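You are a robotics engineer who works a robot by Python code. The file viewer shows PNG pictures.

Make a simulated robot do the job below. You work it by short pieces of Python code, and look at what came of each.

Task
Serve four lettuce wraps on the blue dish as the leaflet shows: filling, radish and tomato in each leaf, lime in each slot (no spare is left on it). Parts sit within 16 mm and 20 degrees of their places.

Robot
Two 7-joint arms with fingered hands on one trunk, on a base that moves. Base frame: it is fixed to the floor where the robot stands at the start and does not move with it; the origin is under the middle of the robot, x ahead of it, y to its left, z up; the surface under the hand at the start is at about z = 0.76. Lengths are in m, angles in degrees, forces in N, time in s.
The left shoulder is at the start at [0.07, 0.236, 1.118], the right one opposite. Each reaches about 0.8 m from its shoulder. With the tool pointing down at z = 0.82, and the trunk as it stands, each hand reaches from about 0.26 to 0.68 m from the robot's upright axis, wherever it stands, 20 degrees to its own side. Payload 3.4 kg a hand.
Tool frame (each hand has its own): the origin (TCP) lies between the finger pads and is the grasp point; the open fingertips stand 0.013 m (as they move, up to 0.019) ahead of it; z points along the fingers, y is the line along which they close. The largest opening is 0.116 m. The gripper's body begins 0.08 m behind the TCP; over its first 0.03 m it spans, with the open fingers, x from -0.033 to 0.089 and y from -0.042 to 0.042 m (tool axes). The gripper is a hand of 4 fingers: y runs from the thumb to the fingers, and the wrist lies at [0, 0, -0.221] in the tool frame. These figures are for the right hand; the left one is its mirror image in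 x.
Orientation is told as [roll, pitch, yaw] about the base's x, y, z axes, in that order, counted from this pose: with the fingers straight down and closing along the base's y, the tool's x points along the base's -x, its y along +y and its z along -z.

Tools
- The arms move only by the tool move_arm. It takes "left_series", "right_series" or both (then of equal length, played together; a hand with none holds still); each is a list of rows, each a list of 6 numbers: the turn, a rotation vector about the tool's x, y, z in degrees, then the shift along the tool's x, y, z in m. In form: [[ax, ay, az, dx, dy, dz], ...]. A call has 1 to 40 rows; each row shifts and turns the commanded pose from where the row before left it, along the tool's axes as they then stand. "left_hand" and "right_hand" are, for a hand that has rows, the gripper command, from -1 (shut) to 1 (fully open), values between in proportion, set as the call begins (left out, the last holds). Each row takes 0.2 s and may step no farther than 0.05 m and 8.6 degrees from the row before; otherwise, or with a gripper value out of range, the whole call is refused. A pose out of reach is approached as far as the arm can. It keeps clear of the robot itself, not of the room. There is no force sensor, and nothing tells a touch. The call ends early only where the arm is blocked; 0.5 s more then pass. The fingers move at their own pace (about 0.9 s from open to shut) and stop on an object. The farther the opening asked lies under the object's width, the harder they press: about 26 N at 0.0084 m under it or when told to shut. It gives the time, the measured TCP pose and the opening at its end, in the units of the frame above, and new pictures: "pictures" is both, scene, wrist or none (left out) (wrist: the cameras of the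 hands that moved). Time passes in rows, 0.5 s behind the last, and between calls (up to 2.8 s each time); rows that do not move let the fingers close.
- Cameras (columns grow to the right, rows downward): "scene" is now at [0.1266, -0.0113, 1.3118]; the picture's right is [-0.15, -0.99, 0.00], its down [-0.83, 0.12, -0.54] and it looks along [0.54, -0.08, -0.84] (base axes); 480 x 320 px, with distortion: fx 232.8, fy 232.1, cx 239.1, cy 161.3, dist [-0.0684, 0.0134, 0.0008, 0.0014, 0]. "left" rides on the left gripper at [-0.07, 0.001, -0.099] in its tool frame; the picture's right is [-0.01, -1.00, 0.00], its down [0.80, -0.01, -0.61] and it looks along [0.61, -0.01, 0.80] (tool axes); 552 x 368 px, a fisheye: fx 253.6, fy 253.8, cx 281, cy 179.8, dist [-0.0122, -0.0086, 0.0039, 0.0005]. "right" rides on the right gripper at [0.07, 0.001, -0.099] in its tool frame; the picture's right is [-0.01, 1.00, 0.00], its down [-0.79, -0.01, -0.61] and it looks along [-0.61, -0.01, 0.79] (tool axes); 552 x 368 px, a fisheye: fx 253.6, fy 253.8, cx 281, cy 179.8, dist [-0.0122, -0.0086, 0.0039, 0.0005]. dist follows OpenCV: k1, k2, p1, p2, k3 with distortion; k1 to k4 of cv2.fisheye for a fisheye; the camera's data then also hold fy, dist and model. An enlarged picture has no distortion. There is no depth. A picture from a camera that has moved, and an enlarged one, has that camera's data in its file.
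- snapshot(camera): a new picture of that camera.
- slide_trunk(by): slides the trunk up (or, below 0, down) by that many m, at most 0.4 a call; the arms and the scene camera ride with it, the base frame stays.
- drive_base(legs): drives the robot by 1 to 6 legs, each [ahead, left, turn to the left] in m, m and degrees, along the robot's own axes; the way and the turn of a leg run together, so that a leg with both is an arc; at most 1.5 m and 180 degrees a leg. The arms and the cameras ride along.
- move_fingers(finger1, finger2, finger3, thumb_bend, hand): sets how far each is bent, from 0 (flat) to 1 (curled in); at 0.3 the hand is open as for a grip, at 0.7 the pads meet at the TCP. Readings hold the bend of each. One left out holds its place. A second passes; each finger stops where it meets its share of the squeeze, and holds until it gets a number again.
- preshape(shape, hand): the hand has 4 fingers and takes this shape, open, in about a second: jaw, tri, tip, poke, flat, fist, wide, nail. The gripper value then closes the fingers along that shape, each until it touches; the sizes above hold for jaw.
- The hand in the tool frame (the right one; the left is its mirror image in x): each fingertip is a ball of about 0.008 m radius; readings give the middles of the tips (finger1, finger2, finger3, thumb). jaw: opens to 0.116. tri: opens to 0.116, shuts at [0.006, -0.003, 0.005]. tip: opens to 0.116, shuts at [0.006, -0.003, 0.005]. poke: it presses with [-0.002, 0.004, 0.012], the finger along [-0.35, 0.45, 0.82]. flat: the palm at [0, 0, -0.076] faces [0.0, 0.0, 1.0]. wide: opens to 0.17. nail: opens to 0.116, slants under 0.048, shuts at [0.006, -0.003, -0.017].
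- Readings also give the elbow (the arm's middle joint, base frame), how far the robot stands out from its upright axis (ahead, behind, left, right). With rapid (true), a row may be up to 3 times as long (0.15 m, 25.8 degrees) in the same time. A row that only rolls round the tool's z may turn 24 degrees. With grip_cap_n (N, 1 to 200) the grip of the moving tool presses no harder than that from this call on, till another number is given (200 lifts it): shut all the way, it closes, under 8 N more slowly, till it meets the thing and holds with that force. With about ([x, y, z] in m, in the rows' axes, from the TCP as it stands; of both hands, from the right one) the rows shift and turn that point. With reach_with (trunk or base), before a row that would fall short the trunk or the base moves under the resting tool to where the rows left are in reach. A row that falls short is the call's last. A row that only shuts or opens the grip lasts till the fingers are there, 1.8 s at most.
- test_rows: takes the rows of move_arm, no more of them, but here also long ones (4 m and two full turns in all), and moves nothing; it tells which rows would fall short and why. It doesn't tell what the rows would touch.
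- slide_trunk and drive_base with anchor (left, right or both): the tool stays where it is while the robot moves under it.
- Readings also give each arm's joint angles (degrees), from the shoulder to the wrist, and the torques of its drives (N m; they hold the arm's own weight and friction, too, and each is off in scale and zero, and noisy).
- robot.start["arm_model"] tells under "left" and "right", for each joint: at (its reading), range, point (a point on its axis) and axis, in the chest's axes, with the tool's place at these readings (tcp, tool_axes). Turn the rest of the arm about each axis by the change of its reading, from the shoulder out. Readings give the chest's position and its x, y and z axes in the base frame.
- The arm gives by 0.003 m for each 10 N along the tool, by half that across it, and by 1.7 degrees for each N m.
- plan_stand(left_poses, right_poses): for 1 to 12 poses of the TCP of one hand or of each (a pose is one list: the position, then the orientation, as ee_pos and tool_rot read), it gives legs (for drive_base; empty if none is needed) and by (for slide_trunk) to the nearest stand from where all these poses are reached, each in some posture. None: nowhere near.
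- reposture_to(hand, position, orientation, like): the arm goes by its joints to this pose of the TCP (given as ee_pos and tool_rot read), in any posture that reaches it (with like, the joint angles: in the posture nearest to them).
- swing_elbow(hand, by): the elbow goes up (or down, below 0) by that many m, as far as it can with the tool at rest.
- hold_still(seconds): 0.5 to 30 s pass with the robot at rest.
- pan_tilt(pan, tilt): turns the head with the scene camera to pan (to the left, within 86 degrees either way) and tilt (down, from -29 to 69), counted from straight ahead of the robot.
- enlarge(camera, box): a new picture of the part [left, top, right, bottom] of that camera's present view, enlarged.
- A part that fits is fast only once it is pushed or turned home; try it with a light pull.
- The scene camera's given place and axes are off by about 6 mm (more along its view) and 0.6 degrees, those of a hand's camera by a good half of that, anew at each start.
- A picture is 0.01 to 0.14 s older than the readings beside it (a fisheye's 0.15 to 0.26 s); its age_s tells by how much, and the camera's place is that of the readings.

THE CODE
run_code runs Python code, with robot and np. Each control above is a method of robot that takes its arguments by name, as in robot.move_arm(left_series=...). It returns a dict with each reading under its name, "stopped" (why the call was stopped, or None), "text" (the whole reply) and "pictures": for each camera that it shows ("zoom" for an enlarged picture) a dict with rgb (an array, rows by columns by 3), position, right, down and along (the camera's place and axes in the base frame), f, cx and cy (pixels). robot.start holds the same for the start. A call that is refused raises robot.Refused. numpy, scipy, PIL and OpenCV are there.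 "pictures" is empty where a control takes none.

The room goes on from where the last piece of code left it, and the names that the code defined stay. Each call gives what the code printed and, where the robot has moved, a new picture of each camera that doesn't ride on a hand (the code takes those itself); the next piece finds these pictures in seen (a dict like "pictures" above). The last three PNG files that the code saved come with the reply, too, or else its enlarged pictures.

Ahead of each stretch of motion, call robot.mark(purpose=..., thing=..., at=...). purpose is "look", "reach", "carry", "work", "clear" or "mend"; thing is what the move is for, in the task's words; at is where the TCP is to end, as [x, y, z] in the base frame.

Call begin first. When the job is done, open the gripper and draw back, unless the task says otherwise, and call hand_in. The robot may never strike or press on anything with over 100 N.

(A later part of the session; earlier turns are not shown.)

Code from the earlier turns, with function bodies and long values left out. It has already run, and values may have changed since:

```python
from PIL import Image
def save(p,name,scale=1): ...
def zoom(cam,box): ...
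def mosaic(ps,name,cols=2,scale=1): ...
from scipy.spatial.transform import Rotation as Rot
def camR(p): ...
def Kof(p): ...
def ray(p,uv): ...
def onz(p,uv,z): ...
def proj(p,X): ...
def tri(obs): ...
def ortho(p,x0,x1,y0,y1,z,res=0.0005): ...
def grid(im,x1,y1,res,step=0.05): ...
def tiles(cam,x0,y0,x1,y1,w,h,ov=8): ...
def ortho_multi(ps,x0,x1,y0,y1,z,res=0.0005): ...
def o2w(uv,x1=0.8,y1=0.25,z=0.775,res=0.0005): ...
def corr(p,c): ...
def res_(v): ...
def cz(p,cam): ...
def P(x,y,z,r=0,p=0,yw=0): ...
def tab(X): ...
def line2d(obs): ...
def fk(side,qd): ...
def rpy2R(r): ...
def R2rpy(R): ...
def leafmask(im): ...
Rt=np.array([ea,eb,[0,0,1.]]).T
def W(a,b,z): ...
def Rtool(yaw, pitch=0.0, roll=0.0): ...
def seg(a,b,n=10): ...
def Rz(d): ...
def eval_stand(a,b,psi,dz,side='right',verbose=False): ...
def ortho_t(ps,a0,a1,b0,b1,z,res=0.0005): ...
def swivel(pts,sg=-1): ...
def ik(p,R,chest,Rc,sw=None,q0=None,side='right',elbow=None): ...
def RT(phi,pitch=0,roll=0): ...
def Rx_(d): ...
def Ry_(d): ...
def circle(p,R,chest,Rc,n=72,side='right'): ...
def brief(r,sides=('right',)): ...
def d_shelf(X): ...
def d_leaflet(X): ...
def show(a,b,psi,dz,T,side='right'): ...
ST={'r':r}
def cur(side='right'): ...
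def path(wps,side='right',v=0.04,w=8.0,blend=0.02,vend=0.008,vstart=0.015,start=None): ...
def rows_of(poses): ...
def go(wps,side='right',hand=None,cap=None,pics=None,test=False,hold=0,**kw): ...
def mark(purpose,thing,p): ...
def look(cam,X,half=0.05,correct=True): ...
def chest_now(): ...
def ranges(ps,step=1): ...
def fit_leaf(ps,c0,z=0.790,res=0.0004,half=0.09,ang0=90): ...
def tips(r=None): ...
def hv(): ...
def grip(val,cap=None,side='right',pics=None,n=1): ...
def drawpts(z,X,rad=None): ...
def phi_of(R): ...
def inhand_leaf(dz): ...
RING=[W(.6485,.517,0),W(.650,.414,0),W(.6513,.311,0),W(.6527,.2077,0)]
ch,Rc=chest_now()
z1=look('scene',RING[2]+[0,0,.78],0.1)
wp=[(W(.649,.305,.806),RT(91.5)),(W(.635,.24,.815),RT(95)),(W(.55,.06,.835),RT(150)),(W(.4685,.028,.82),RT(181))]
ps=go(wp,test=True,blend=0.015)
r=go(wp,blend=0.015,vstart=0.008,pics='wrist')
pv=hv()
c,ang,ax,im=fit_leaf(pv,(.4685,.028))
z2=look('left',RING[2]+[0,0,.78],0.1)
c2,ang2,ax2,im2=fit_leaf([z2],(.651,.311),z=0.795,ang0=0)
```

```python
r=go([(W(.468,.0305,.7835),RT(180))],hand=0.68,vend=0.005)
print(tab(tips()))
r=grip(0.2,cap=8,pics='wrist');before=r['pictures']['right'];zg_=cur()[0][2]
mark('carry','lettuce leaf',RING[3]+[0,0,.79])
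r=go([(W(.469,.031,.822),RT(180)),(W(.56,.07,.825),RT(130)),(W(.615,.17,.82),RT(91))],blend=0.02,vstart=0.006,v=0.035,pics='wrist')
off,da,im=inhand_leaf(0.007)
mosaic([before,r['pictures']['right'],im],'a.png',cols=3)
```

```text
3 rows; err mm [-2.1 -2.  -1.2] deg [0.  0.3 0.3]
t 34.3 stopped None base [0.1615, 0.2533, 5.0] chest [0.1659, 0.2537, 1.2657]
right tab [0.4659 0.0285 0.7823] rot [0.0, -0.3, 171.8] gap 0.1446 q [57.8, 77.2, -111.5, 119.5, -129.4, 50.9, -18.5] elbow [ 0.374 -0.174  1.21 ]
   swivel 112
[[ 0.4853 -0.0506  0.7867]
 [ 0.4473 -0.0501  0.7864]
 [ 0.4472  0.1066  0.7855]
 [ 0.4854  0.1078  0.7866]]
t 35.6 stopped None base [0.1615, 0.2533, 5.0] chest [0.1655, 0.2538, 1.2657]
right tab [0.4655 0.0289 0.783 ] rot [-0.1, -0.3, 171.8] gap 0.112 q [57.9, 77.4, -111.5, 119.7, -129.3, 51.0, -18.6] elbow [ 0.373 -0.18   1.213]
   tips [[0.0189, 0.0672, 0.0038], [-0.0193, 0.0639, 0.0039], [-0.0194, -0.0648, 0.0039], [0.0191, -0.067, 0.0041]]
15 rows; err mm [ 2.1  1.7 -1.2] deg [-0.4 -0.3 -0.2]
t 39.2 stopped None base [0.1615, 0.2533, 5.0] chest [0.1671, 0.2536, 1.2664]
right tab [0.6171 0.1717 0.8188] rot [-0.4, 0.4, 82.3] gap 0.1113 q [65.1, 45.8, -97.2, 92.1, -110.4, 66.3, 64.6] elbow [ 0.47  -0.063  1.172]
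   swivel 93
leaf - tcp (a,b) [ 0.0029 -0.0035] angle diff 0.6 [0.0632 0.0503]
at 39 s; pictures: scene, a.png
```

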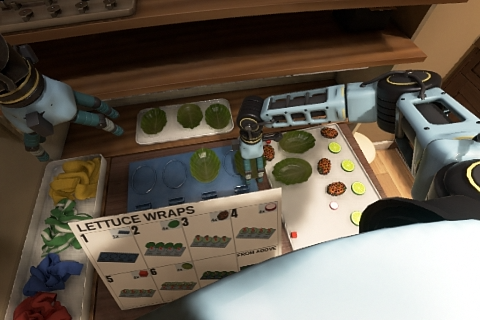

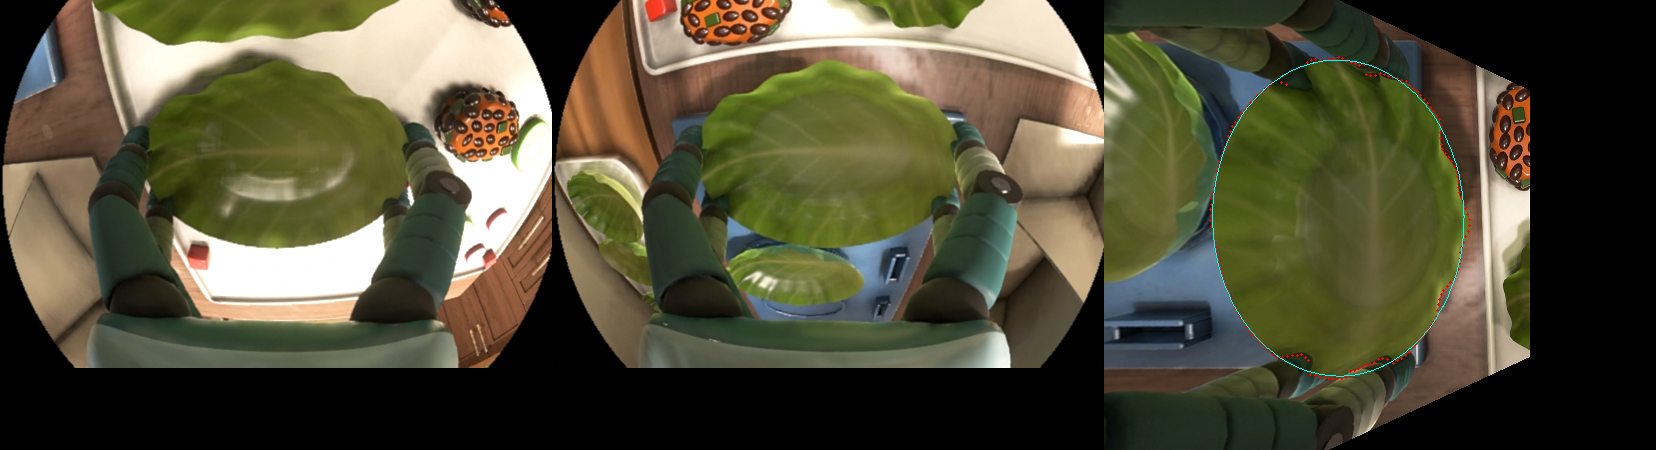

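```python
r=go([(W(.651,.206,.806),RT(90.8)),(W(.652,.2088,.788),RT(90.8))],blend=0.01,v=0.03,vend=0.005,pics='wrist')
off,da,im=inhand_leaf(0.007)
z1=look('scene',RING[3]+[0,0,.78],0.1)
mosaic([r['pictures']['right'],im,z1],'a.png',cols=3)
```

```text
5 rows; err mm [-0.7 -0.1  2. ] deg [-0.2  0.   0.1]
t 40.5 stopped None base [0.1615, 0.2533, 5.0] chest [0.167, 0.2537, 1.2664]
right tab [0.6513 0.2087 0.79  ] rot [0.0, 0.2, 82.4] gap 0.1116 q [63.0, 33.1, -95.9, 73.8, -107.6, 64.7, 58.6] elbow [ 0.486 -0.011  1.152]
   swivel 92
leaf - tcp (a,b) [ 0.0009 -0.0028] angle diff -0.3 [0.0624 0.0502]
at 41 s; pictures: scene, a.png
```

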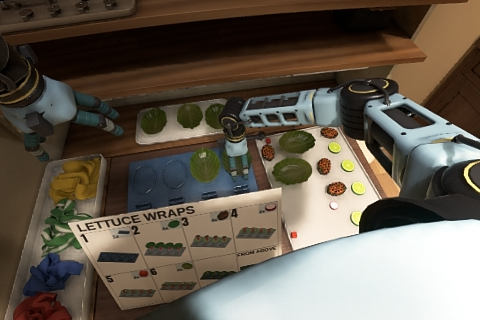

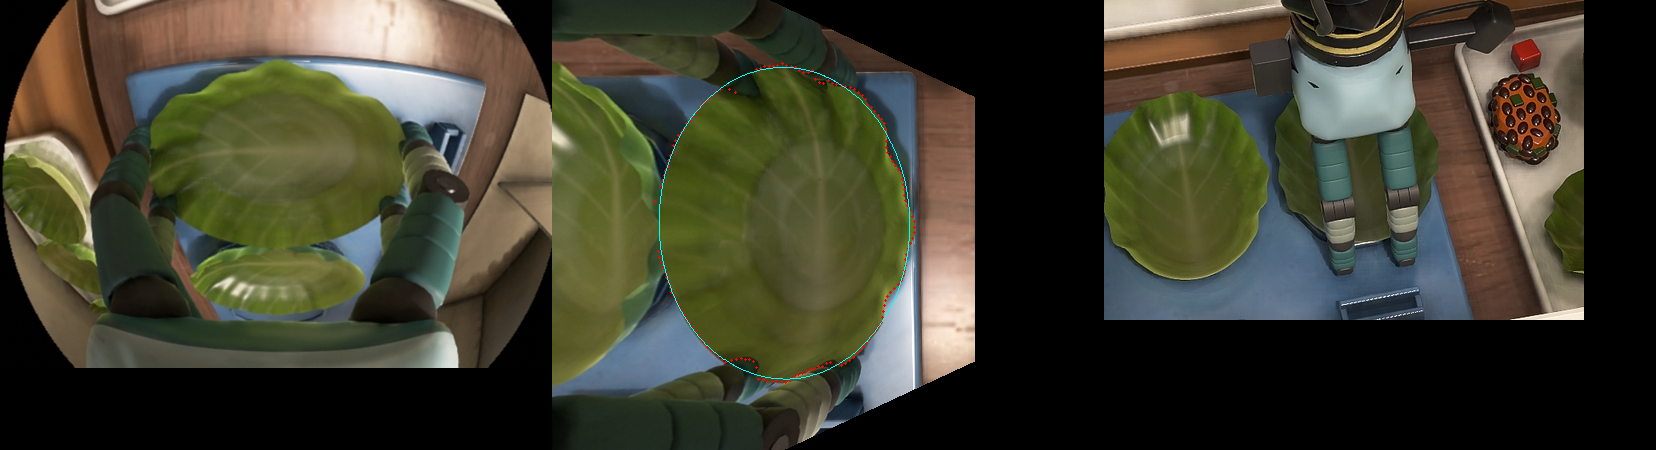

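```python
mark('clear','lettuce leaf',W(.65,.2,.808))
r=grip(0.68)
mark('reach','lettuce leaf',W(.577,.034,.783))
wp=[(W(.651,.204,.806),RT(91)),(W(.625,.14,.82),RT(110)),(W(.577,.034,.82),RT(184))]
r=go(wp,blend=0.015,vstart=0.008,pics='wrist')
pv=hv();c,ang,ax,im=fit_leaf(pv,(.577,.034));print(c,ang,ax);print(tab(tips()))
z2=look('scene',RING[3]+[0,0,.78],0.1);c2,ang2,ax2,im2=fit_leaf([z2],(.652,.207),z=0.795,ang0=0);print('placed',c2,ang2,ax2)
mosaic([r['pictures']['right'],im,z2,im2],'a.png',scale=1.2)
```

```text
t 41.7 stopped None base [0.1615, 0.2533, 5.0] chest [0.1671, 0.2538, 1.2664]
right tab [0.6508 0.2083 0.7887] rot [0.0, 0.1, 82.4] gap 0.1442 q [62.9, 33.1, -95.9, 73.8, -107.7, 64.5, 58.7] elbow [ 0.486 -0.012  1.152]
   tips [[0.0195, 0.0796, -0.004], [-0.0194, 0.0789, -0.0034], [-0.0193, -0.0797, -0.0047], [0.0188, -0.0805, -0.0039]]
16 rows; err mm [-0.4 -1.3  0.7] deg [ 0.4 -0.  -0. ]
t 45.3 stopped None base [0.1615, 0.2533, 5.0] chest [0.1643, 0.2538, 1.2663]
right tab [0.5766 0.0327 0.8207] rot [-0.4, 0.0, 175.5] gap 0.143 q [66.9, 70.9, -104.6, 104.7, -108.8, 57.0, -40.1] elbow [ 0.406 -0.155  1.213]
   swivel 106
[0.5744 0.0347] 95.43829062678222 [0.068  0.0505]
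[[ 0.6016 -0.0454  0.8241]
 [ 0.5628 -0.0474  0.8235]
 [ 0.5518  0.1108  0.826 ]
 [ 0.5901  0.1131  0.8253]]
placed [0.6493 0.2028] 0.5330190736467523 [0.0664 0.0499]
at 45 s; pictures: scene, a.png
```

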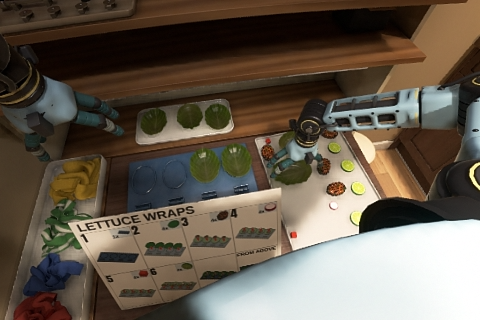

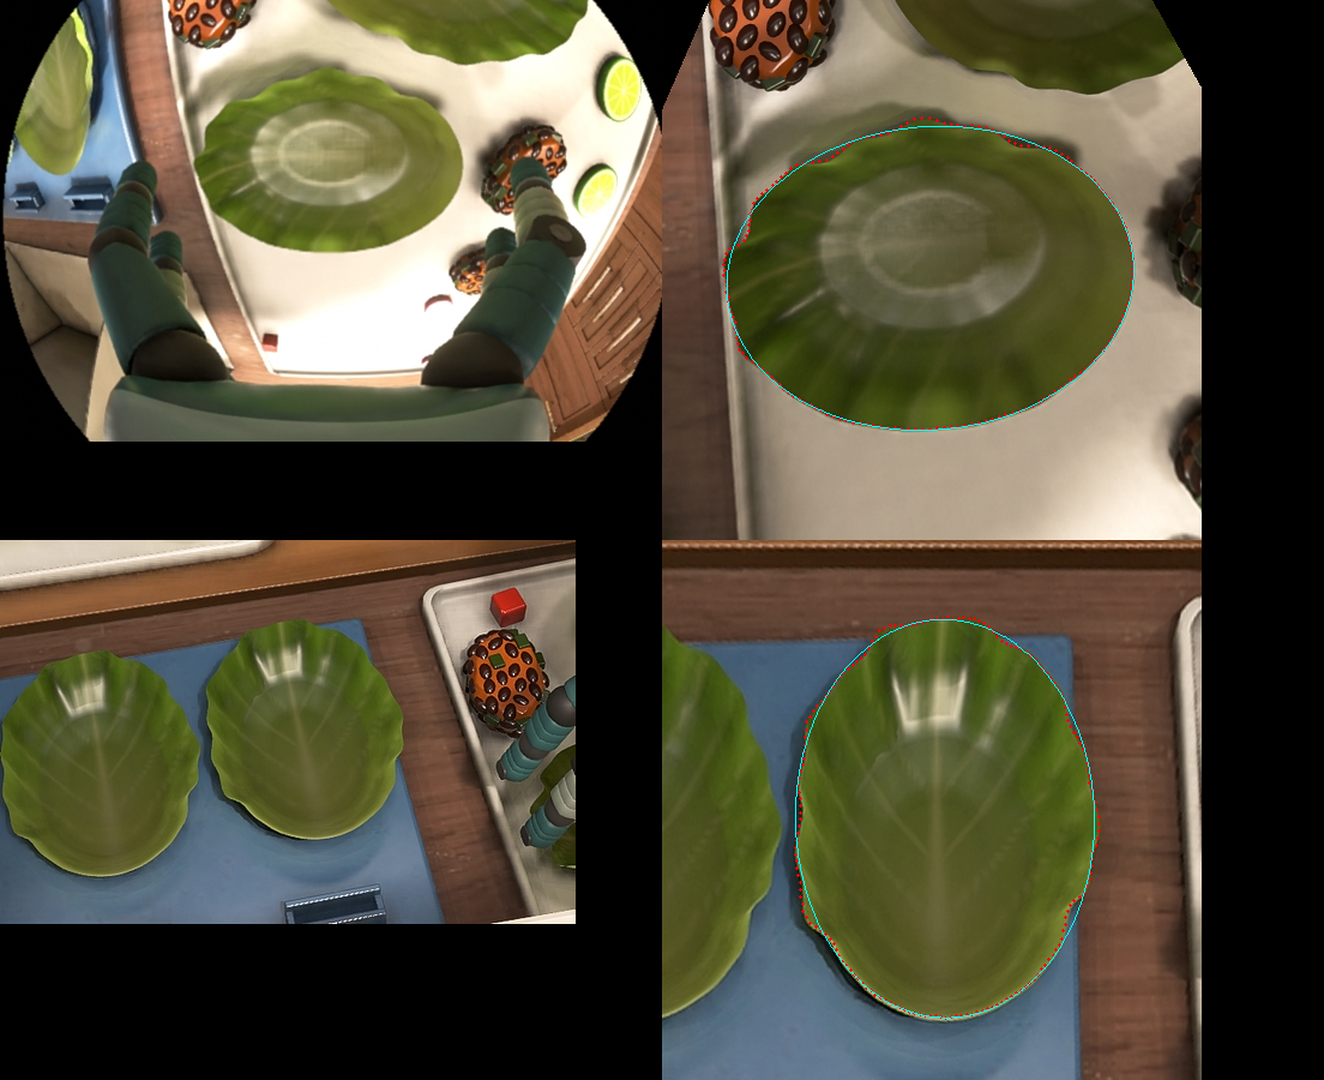

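```python
r=go([(W(.5765,.034,.7835),RT(185))],vend=0.005)
r=grip(0.2,cap=8,pics='wrist');before=r['pictures']['right']
mark('carry','lettuce leaf',RING[0]+[0,0,.79])
r=go([(W(.573,.035,.815),RT(183)),(W(.54,.05,.828),RT(150))],blend=0.012,vstart=0.006,v=0.035,pics='wrist')
mosaic([before,r['pictures']['right']],'a.png',cols=2)
print(r['stands out'])
```

```text
3 rows; err mm [ 2.   0.2 -0.8] deg [ 0. -0. -0.]
t 46.4 stopped None base [0.1615, 0.2533, 5.0] chest [0.1657, 0.2535, 1.2635]
right tab [0.5785 0.0342 0.7827] rot [0.0, 0.0, 176.5] gap 0.143 q [66.4, 65.9, -109.6, 99.0, -109.9, 51.8, -39.6] elbow [ 0.42  -0.144  1.202]
   swivel 110
t 47.5 stopped None base [0.1615, 0.2533, 5.0] chest [0.1655, 0.2533, 1.2643]
right tab [0.5779 0.0335 0.7837] rot [-0.1, 0.1, 176.5] gap 0.1167 q [66.5, 66.0, -109.6, 99.1, -109.8, 51.8, -39.6] elbow [ 0.419 -0.141  1.2  ]
   tips [[0.0189, 0.0672, 0.0046], [-0.0186, 0.0675, 0.0028], [-0.0189, -0.0672, 0.003], [0.0189, -0.0661, 0.0044]]
8 rows; err mm [ 0.1  1.6 -0.7] deg [0.  0.2 0.3]
t 49.7 stopped None base [0.1615, 0.2533, 5.0] chest [0.1659, 0.2529, 1.2643]
right tab [0.5401 0.0516 0.8273] rot [0.1, -0.2, 141.8] gap 0.1119 q [66.3, 73.2, -105.2, 114.2, -114.5, 59.5, 2.1] elbow [ 0.396 -0.163  1.215]
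   swivel 104
[0.525, 0.263, 0.467, 0.558]
at 50 s; pictures: scene, a.png
```

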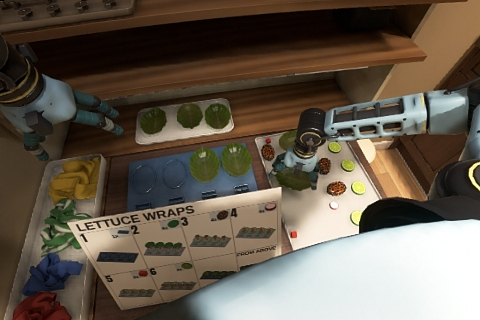

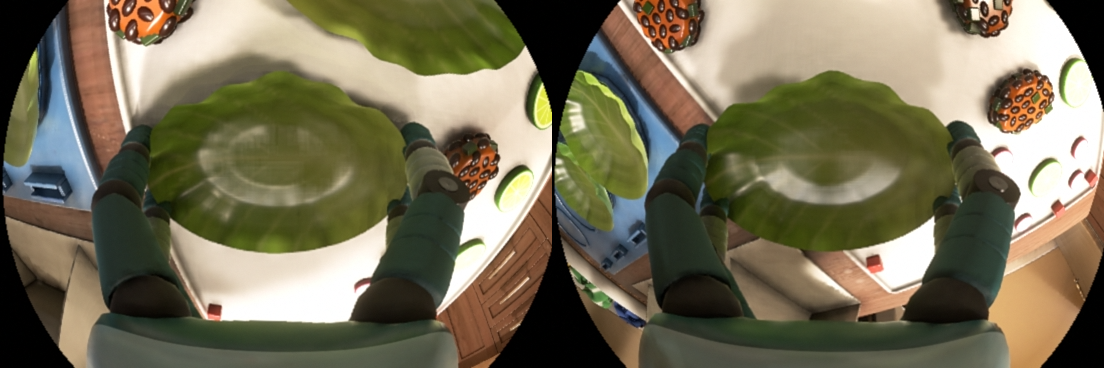

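```python
r=robot.drive_base(legs=[[0.011,-0.005,26.0]]);ST['r']=r;brief(r,('left','right'));print(tab(r['chest position']))
z1=look('left',W(.62,.45,.77),0.16);z2=look('scene',W(.62,.45,.77),0.16);z3=look('right',W(.62,.40,.77),0.1)
ims=[grid(ortho_t([z],0.5,0.76,0.14,0.6,0.771,0.0005),0.76,0.6,0.0005,0.05) for z in (z1,z2,z3)]
mosaic(ims,'a.png',cols=1)
```

```text
t 51.8 stopped None base [0.1771, 0.2538, 31.1] chest [0.1795, 0.2542, 1.2635]
left tab [0.4117 0.6702 1.1368] rot [0.0, -14.8, 31.1] gap 0.1159 q [90.9, 42.6, -74.9, 114.5, -97.2, 99.2, -20.1] elbow [0.104 0.771 1.276]
right tab [0.6089 0.2579 0.8275] rot [0.2, -0.2, 167.9] gap 0.1119 q [66.3, 73.2, -105.2, 114.3, -114.5, 59.5, 2.0] elbow [0.573 0.002 1.215]
[0.14   0.2779 1.2635]
at 52 s; pictures: scene, a.png
```

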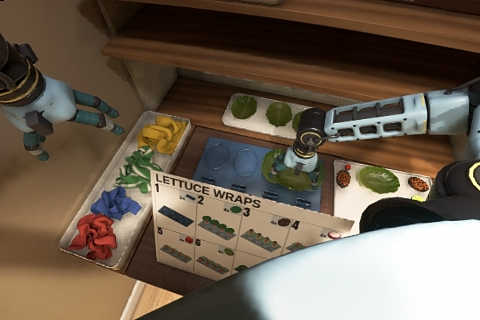

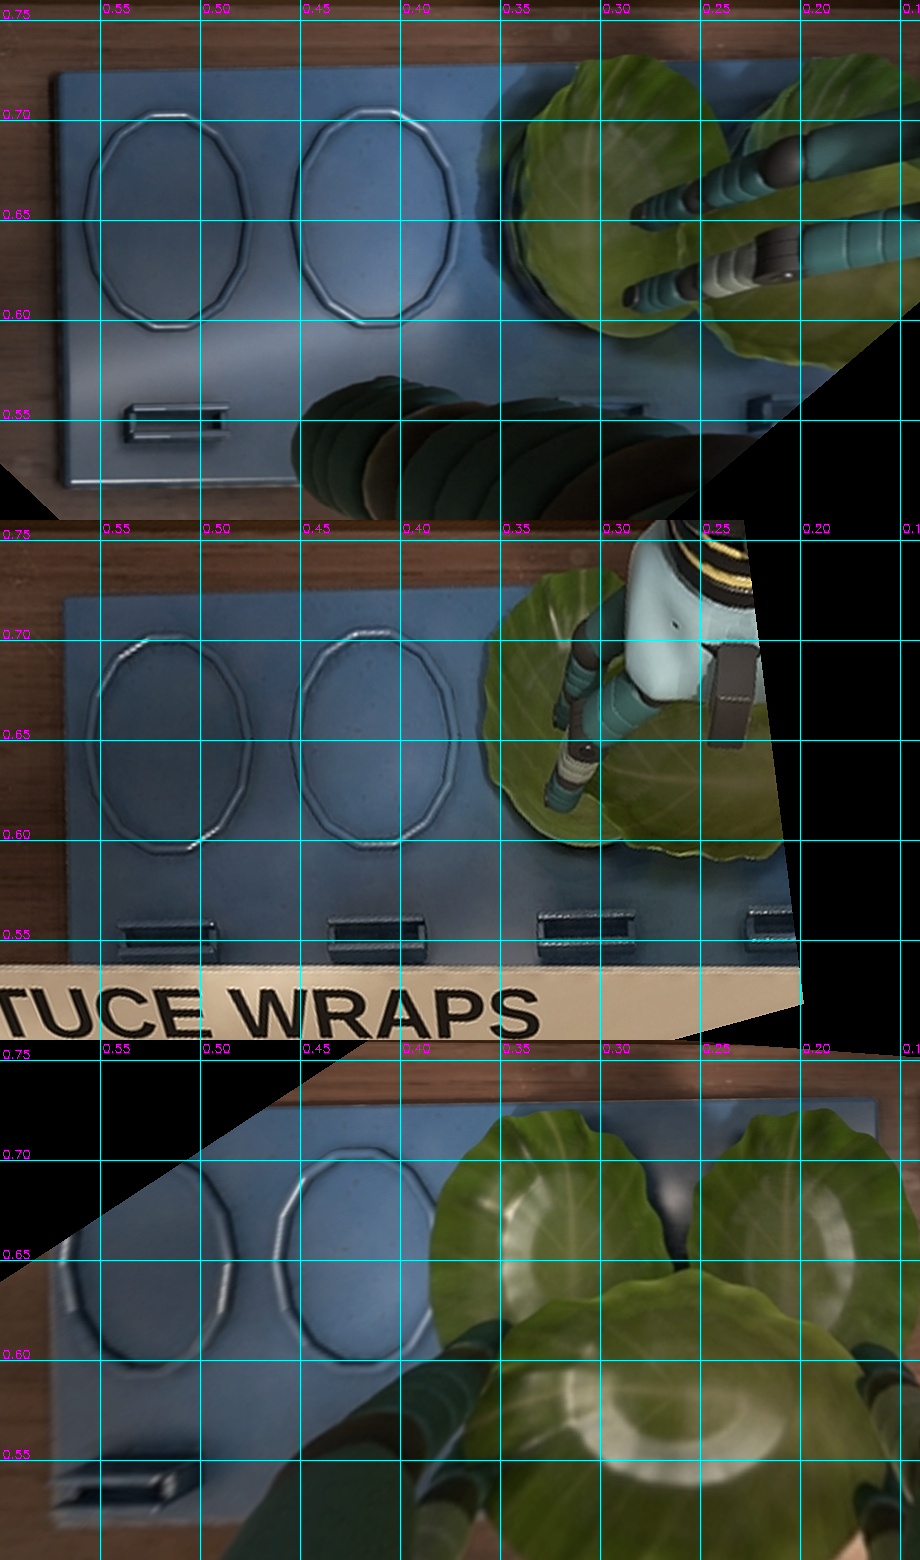

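```python
def clear(ps,sws=(80,95,105)):
    ch,Rc=chest_now();out={s_:[] for s_ in sws};Lm=0
    for p,R in ps:
        c=circle(p,R,ch,Rc)
        if c is None: print('out at',tab(p));continue
        Lm=max(Lm,c['L'])
        for s_ in sws: out[s_].append(c['cl'][np.argmin(abs(c['sw']-s_))])
    print('min clearance by swivel',{k:round(float(min(v)),3) for k,v in out.items()},'Lmax %.3f'%Lm)
wp=[(W(.60,.33,.828),RT(120)),(W(.612,.405,.82),RT(90.8))]
clear(go(wp,test=True,blend=0.02)); 
r=go(wp,blend=0.02,v=0.035)
off,da,im=inhand_leaf(0.007)
wp=[(W(.649,.417,.804),RT(90.8)),(W(.649,.416,.788),RT(90.8))]
clear(path(wp,blend=0.01),(70,80,90,100))
```

```text
14 rows: every row is in reach
right fingertips at the last pose, as now bent (base frame): [[0.599, 0.299, 0.816], [0.602, 0.337, 0.816], [0.732, 0.32, 0.815], [0.725, 0.283, 0.815]]
min clearance by swivel {80: 0.031, 95: 0.018, 105: 0.009} Lmax 0.439
13 rows; err mm [-0.3 -0.  -1.4] deg [-0.2  0.1  0.1]
t 54.8 stopped None base [0.1771, 0.2537, 31.1] chest [0.1772, 0.2554, 1.2641]
right tab [0.6117 0.405  0.8186] rot [0.1, 0.2, 82.4] gap 0.1119 q [62.0, 45.3, -93.2, 93.5, -112.2, 69.0, 91.7] elbow [0.595 0.126 1.162]
   swivel 90
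leaf - tcp (a,b) [ 0.0016 -0.0004] angle diff -0.4 [0.0625 0.0501]
min clearance by swivel {70: 0.013, 80: 0.009, 90: 0.006, 100: 0.003} Lmax 0.487
at 55 s; pictures: scene, 208_zoom.png
```

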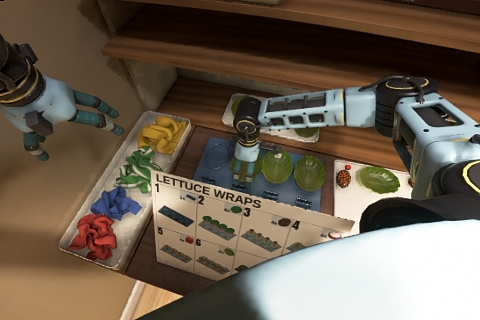

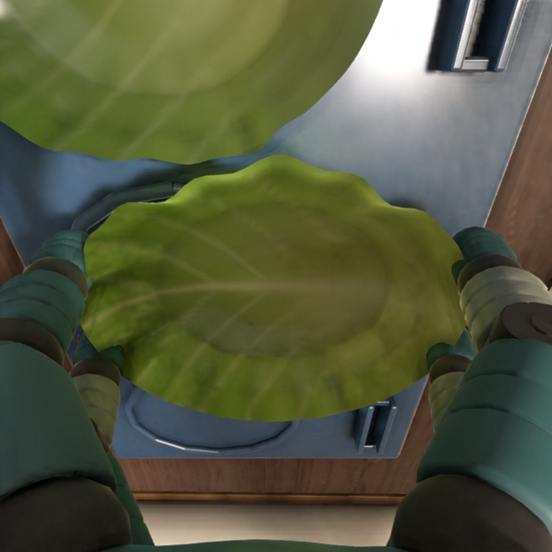

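```python
wp=[(W(.647,.416,.802),RT(90.8)),(W(.649,.4152,.7875),RT(90.8))]
r=go(wp,blend=0.01,v=0.025,vend=0.005,pics='wrist')
off,da,im=inhand_leaf(0.007)
p,R=cur();z1=look('scene',p+[0,0,.12],0.2);z2=look('left',p+[0,0,.05],0.2)
mosaic([r['pictures']['right'],im,z1,z2],'a.png',scale=1.2)
```

```text
4 rows; err mm [ 1.  -0.2  3.6] deg [ 0.4 -0.4 -0.2]
t 56.0 stopped None base [0.1771, 0.2537, 31.1] chest [0.1771, 0.2544, 1.2637]
right tab [0.65   0.415  0.7911] rot [-0.3, -0.4, 82.1] gap 0.1119 q [60.2, 40.1, -92.3, 79.1, -110.1, 64.6, 83.0] elbow [0.592 0.147 1.152]
   swivel 91
leaf - tcp (a,b) [ 0.0015 -0.0011] angle diff 0.8 [0.0616 0.0497]
at 56 s; pictures: scene, a.png
```

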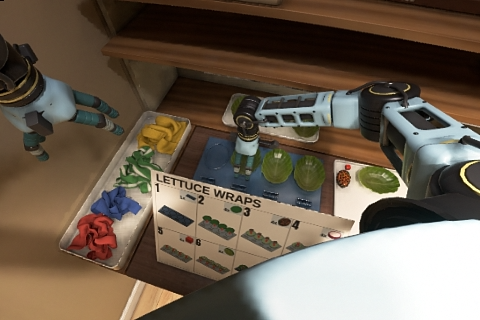

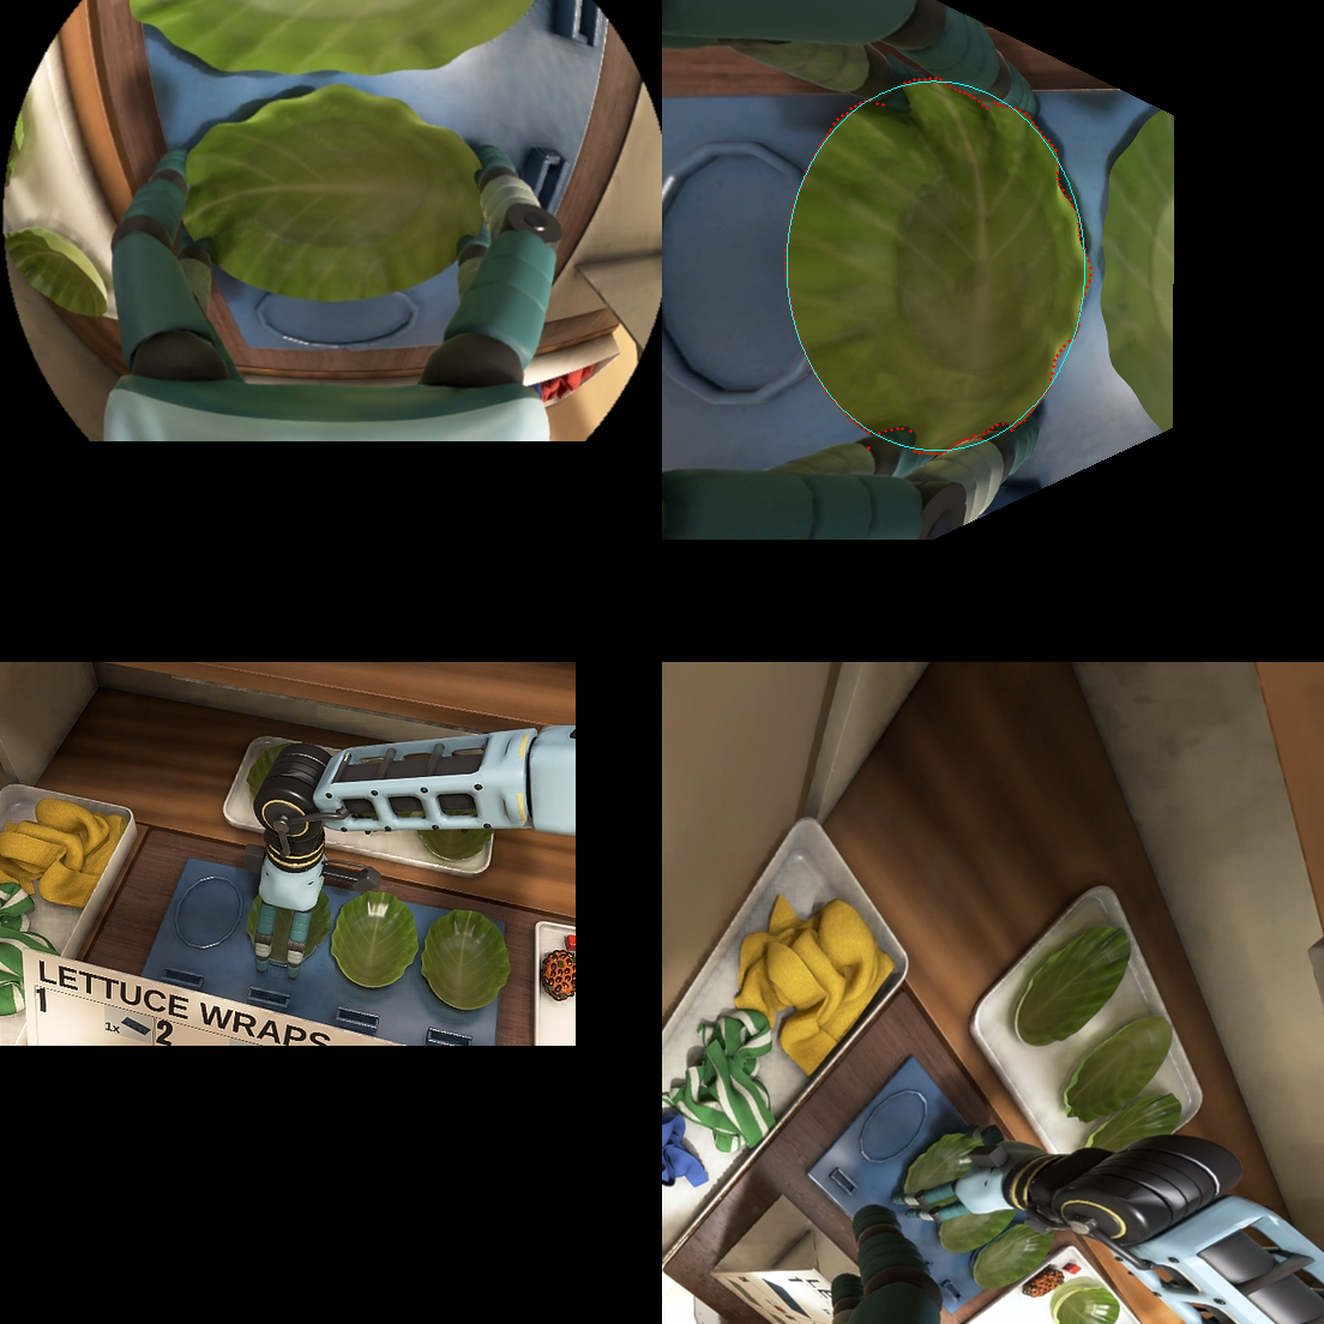

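```python
def RL(phi,lean=0.,az=0.):
    """tool yaw phi (table frame), then leaned so that it points toward azimuth az (table frame)"""
    ax=Rt@np.array([np.sin(np.radians(az)),-np.cos(np.radians(az)),0])
    return Rot.from_rotvec(ax*np.radians(lean)).as_matrix()@RT(phi)
print(tab(RL(4,10,4)[:,2]))
mark('clear','lettuce leaf',W(.648,.413,.81))
r=grip(0.66)
mark('reach','lettuce leaf',W(.686,-.021,.783))
wp=[(W(.648,.414,.812),RL(91,5,0)),(W(.61,.33,.832),RL(80,7,0)),(W(.62,.08,.832),RL(25,10,5)),(W(.686,-.022,.815),RL(4.5,10,4.5))]
clear(go(wp,test=True,blend=0.015))
```

```text
[ 0.1732  0.0121 -0.9848]
t 57.3 stopped None base [0.1771, 0.2537, 31.1] chest [0.1791, 0.2537, 1.2636]
right tab [0.6511 0.4143 0.789 ] rot [-0.3, -0.3, 82.1] gap 0.1398 q [60.1, 40.1, -92.4, 79.1, -110.2, 64.5, 83.1] elbow [0.589 0.148 1.153]
   tips [[0.0191, 0.0791, -0.0027], [-0.0194, 0.0788, -0.0024], [-0.019, -0.0791, -0.0027], [0.0181, -0.0793, -0.0037]]
16 rows: every row is in reach
right fingertips at the last pose, as now bent (base frame): [[0.66, -0.042, 0.815], [0.698, -0.045, 0.822], [0.687, -0.202, 0.822], [0.651, -0.2, 0.816]]
min clearance by swivel {80: 0.013, 95: 0.006, 105: 0.002} Lmax 0.485
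at 57 s; pictures: scene
```

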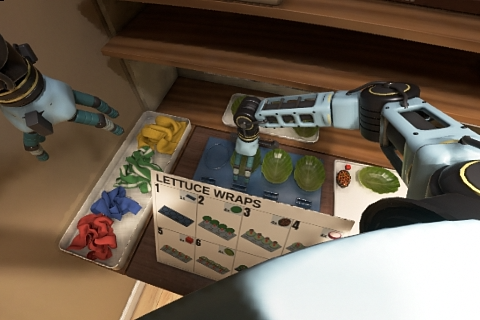

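```python
r=go(wp,blend=0.015,vstart=0.008,pics='wrist')
pv=hv();c,ang,ax,im=fit_leaf(pv,(.686,-.021),z=0.792);print(c,ang,ax);print(tab(tips()))
z2=look('scene',RING[1]+[0,0,.78],0.1);c2,ang2,ax2,im2=fit_leaf([z2],(.650,.414),z=0.798,ang0=0);print('placed',c2,ang2,ax2)
p,R=cur();z1=look('scene',p+[0,0,.15],0.2)
mosaic([r['pictures']['right'],im,z1,im2],'a.png',scale=1.2)
```

```text
16 rows; err mm [ 0.4 -0.4  0.9] deg [-0.  -0.1  0. ]
t 61.1 stopped None base [0.1771, 0.2537, 31.1] chest [0.1767, 0.2518, 1.2648]
right tab [ 0.6864 -0.0224  0.8159] rot [0.0, -10.1, -4.0] gap 0.1405 q [49.7, 104.3, -105.9, 99.9, -99.2, 25.7, 127.6] elbow [ 0.488 -0.095  1.287]
   swivel 137
[ 0.6861 -0.0192] 95.35396979518056 [0.0666 0.0497]
[[ 0.6609  0.054   0.815 ]
 [ 0.6989  0.0576  0.8217]
 [ 0.7108 -0.0998  0.8219]
 [ 0.6737 -0.1017  0.8157]]
placed [0.6483 0.4122] -0.7146619408533088 [0.0664 0.0493]
at 61 s; pictures: scene, a.png
```

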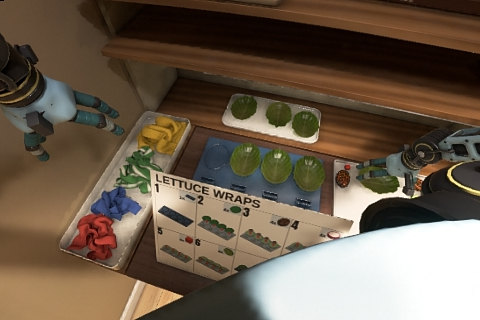

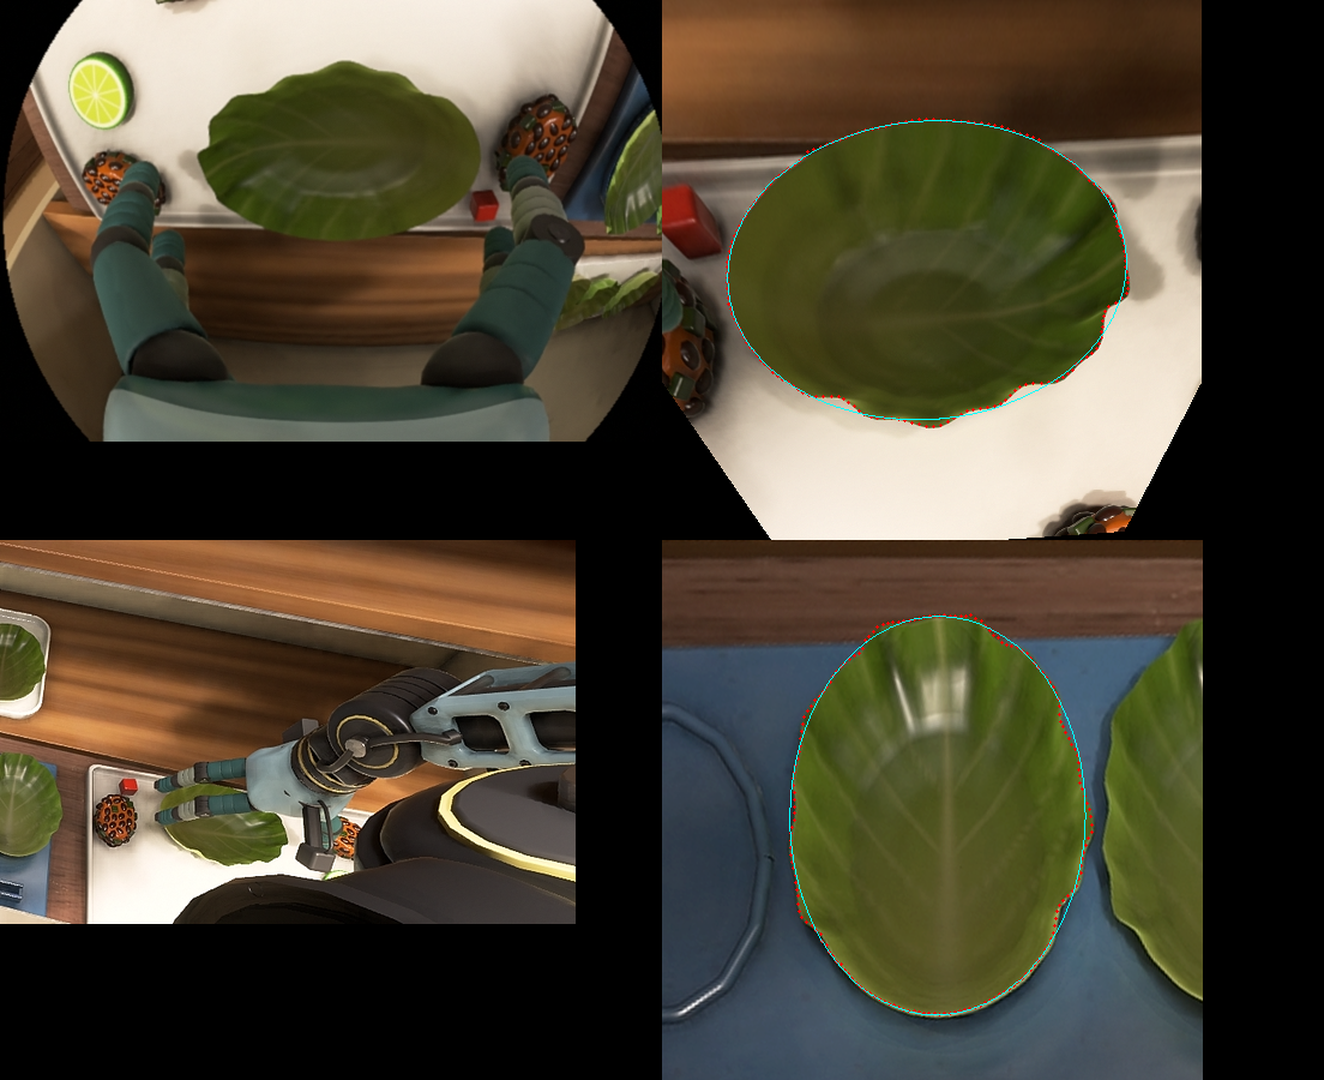

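```python
RD=RL(5.3,10,5.3)
r=go([(W(.6872,-.021,.784),RD)],vend=0.005);print(tab(tips()))
r=grip(0.2,cap=8,pics='wrist',n=2);before=r['pictures']['right'];pg=cur()[0]
mark('carry','lettuce leaf',RING[0]+[0,0,.79])
Rp=RL(90.8,10,90.8)
wp=[(W(.68,-.02,.812),RD),(W(.62,.04,.835),RL(30,10,30)),(W(.60,.25,.835),RL(80,10,80)),(W(.61,.50,.83),Rp)]
clear(go(wp,test=True,blend=0.015),(90,110,130))
mosaic([before],'a.png',cols=1)
```

```text
3 rows; err mm [-1.4 -0.9 -0.1] deg [0.  0.3 0.4]
t 62.4 stopped None base [0.1771, 0.2537, 31.1] chest [0.1768, 0.2518, 1.2648]
right tab [ 0.6858 -0.0219  0.7839] rot [0.0, -9.7, -2.8] gap 0.1405 q [47.8, 98.0, -108.7, 94.1, -98.9, 20.9, 128.3] elbow [ 0.503 -0.082  1.267]
   swivel 142
[[ 0.6587  0.0539  0.7831]
 [ 0.6966  0.0584  0.7895]
 [ 0.7118 -0.0988  0.7898]
 [ 0.6747 -0.1015  0.7838]]
t 63.8 stopped None base [0.1771, 0.2537, 31.1] chest [0.1763, 0.2522, 1.2648]
right tab [ 0.6856 -0.0198  0.7827] rot [0.2, -9.9, -2.8] gap 0.1121 q [47.9, 98.2, -108.6, 94.2, -98.4, 20.9, 127.8] elbow [ 0.505 -0.08   1.265]
   tips [[0.0188, 0.0659, 0.0027], [-0.0189, 0.066, 0.0043], [-0.0188, -0.0644, 0.0047], [0.0188, -0.0643, 0.0052]]
19 rows: every row is in reach
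right fingertips at the last pose, as now bent (base frame): [[0.613, 0.396, 0.822], [0.618, 0.433, 0.828], [0.748, 0.415, 0.828], [0.741, 0.378, 0.82]]
min clearance by swivel {90: 0.025, 110: 0.009, 130: 0.007} Lmax 0.476
at 64 s; pictures: scene, a.png
```

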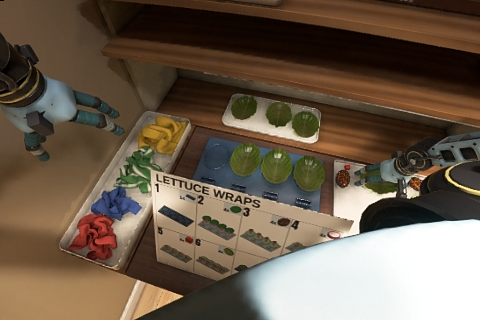

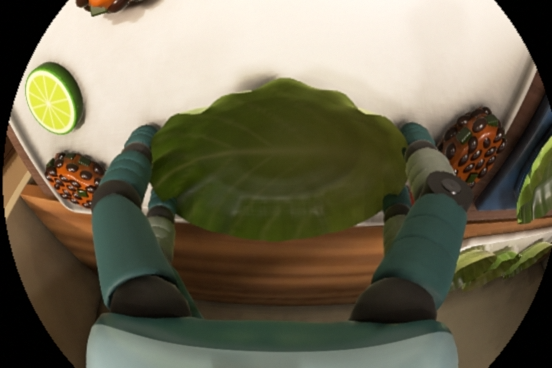

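```python
wp=[(W(.68,-.02,.81),RD),(W(.61,.04,.83),RL(30,10,30)),(W(.57,.24,.83),RL(80,10,80)),(W(.58,.42,.83),Rp),(W(.612,.512,.822),Rp)]
clear(path(wp,blend=0.015),(90,110,130))
r=go(wp,blend=0.015,vstart=0.006,v=0.035,pics='wrist')
off,da,im=inhand_leaf(0.009)
mosaic([before,r['pictures']['right'],im],'a.png',cols=3)
```

```text
min clearance by swivel {90: 0.025, 110: 0.009, 130: 0.007} Lmax 0.489
21 rows; err mm [ 1.2 -0.  -0.5] deg [-0.3  0.1 -0.3]
t 68.6 stopped None base [0.1771, 0.2537, 31.1] chest [0.1791, 0.2559, 1.2611]
right tab [0.6132 0.512  0.8215] rot [0.1, -9.7, 82.0] gap 0.1129 q [61.5, 31.5, -88.6, 78.5, -111.7, 62.4, 89.2] elbow [0.584 0.188 1.146]
   swivel 84
leaf - tcp (a,b) [ 0.0003 -0.003 ] angle diff 3.7 [0.0606 0.048 ]
at 69 s; pictures: scene, a.png
```

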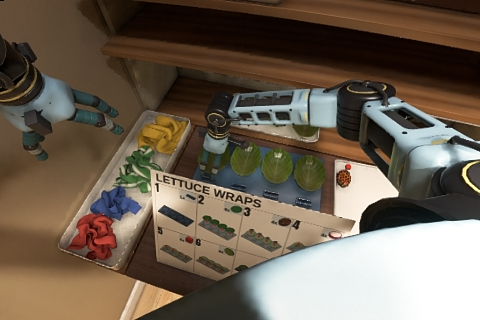

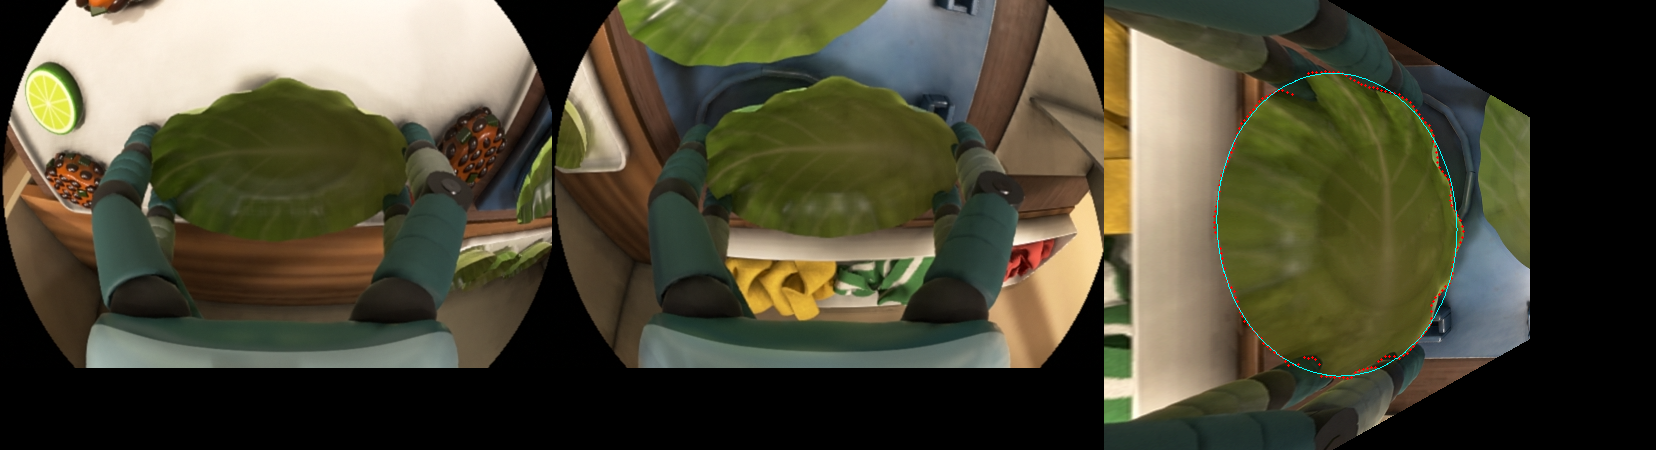

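```python
Rp=RL(89,10,89)
wp=[(W(.646,.5195,.804),Rp),(W(.648,.5185,.7895),Rp)]
clear(path(wp,blend=0.01),(70,85,100))
r=go(wp,blend=0.01,v=0.025,vend=0.005,pics='wrist')
off,da,im=inhand_leaf(0.007)
p,R=cur();z1=look('scene',p,0.12);z2=look('left',p,0.1)
mosaic([r['pictures']['right'],im,z1,z2],'a.png',scale=1.1)
```

```text
min clearance by swivel {70: 0.016, 85: 0.012, 100: 0.009} Lmax 0.523
4 rows; err mm [0.8 1.  0.5] deg [0.3 0.2 0.1]
t 69.8 stopped None base [0.1771, 0.2537, 31.1] chest [0.1782, 0.254, 1.2679]
right tab [0.6488 0.5195 0.79  ] rot [0.3, -10.3, 80.5] gap 0.1136 q [58.7, 25.0, -87.1, 61.2, -108.4, 57.5, 79.1] elbow [0.571 0.208 1.136]
   swivel 83
leaf - tcp (a,b) [ 0.0005 -0.0004] angle diff 3.9 [0.0616 0.0494]
at 70 s; pictures: scene, a.png
```

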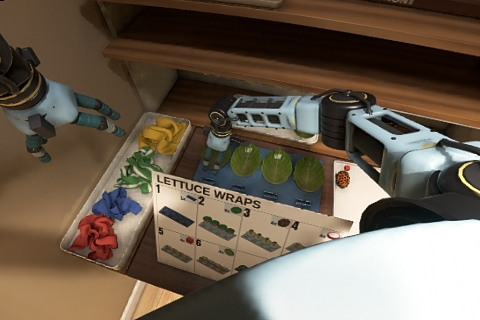

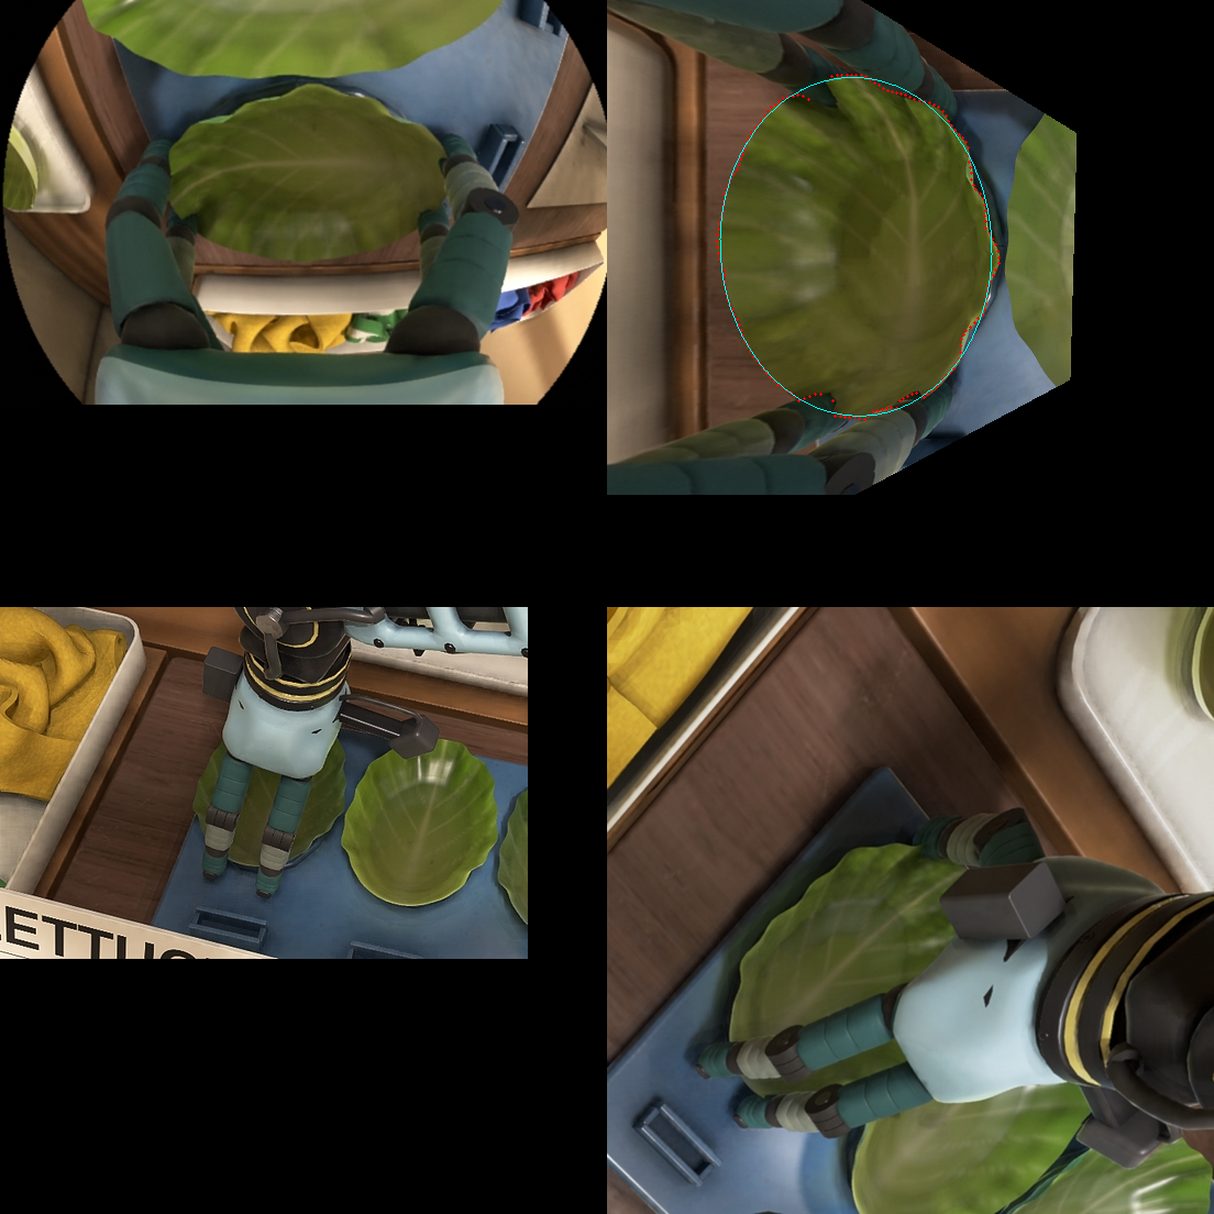

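```python
mark('clear','lettuce leaf',W(.646,.517,.812))
r=grip(0.66)
mark('reach','filling',W(.577,-.084,.785))
wp=[(W(.647,.518,.814),RL(90,10,50)),(W(.60,.42,.835),RL(100,8,20)),(W(.57,.15,.835),RL(135,5,0)),(W(.577,-.084,.815),RL(160,0,0))]
ps=go(wp,test=True,blend=0.015);clear(ps,(85,100,120))
def go2(wps,k,hand,**kw):
    """one path, played in two calls so that the fingers change after row k"""
    poses=path(wps,**{a:b for a,b in kw.items() if a!='pics'});rows=rows_of(poses)
    r=robot.move_arm(right_series=rows[:k]);ST['r']=r
    if r['stopped']: brief(r);return r
    a=dict(right_series=rows[k:],right_hand=hand)
    if kw.get('pics'): a['pictures']=kw['pics']
    r=robot.move_arm(**a);ST['r']=r;p,R=cur();print('err mm',(tab(p-poses[-1][0])*1000).round(1));brief(r);return r
r=go2(wp,4,-0.15,blend=0.015,vstart=0.008,pics='wrist')
zz=look('right',W(.577,-.084,.775),0.06)
z1=look('scene',W(.65,.365,.78),0.2)
im=grid(ortho_t([zz],.52,.64,-.14,-.02,.780,0.00025),.64,-.02,0.00025,0.02)
mosaic([r['pictures']['right'],zz,z1,im],'a.png',scale=1.3);print(r['right_fingertips'])
```

```text
t 71.0 stopped None base [0.1771, 0.2537, 31.1] chest [0.1785, 0.2565, 1.268]
right tab [0.6478 0.5195 0.7888] rot [0.1, -10.1, 80.5] gap 0.1432 q [58.6, 24.9, -87.3, 61.2, -108.7, 57.3, 79.4] elbow [0.569 0.211 1.136]
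   tips [[0.0188, 0.0791, -0.0039], [-0.0196, 0.0791, -0.0028], [-0.0189, -0.0791, -0.0025], [0.0183, -0.0783, -0.0043]]
19 rows: every row is in reach
right fingertips at the last pose, as now bent (base frame): [[0.539, -0.247, 0.82], [0.506, -0.229, 0.819], [0.581, -0.091, 0.819], [0.613, -0.108, 0.82]]
min clearance by swivel {85: 0.016, 100: 0.012, 120: 0.005} Lmax 0.527
err mm [3.1 0.2 1.3]
t 76.2 stopped None base [0.1771, 0.2537, 31.1] chest [0.1778, 0.2531, 1.2654]
right tab [ 0.5801 -0.0838  0.8163] rot [0.3, 0.1, 151.5] gap 0.073 q [44.5, 113.2, -113.2, 105.3, -85.0, 22.8, -45.6] elbow [ 0.456 -0.103  1.316]
[[0.0193, 0.044, 0.0051], [-0.0182, 0.0435, 0.005], [-0.0192, -0.0438, 0.0045], [0.0179, -0.0434, 0.0044]]
at 76 s; pictures: scene, a.png
```

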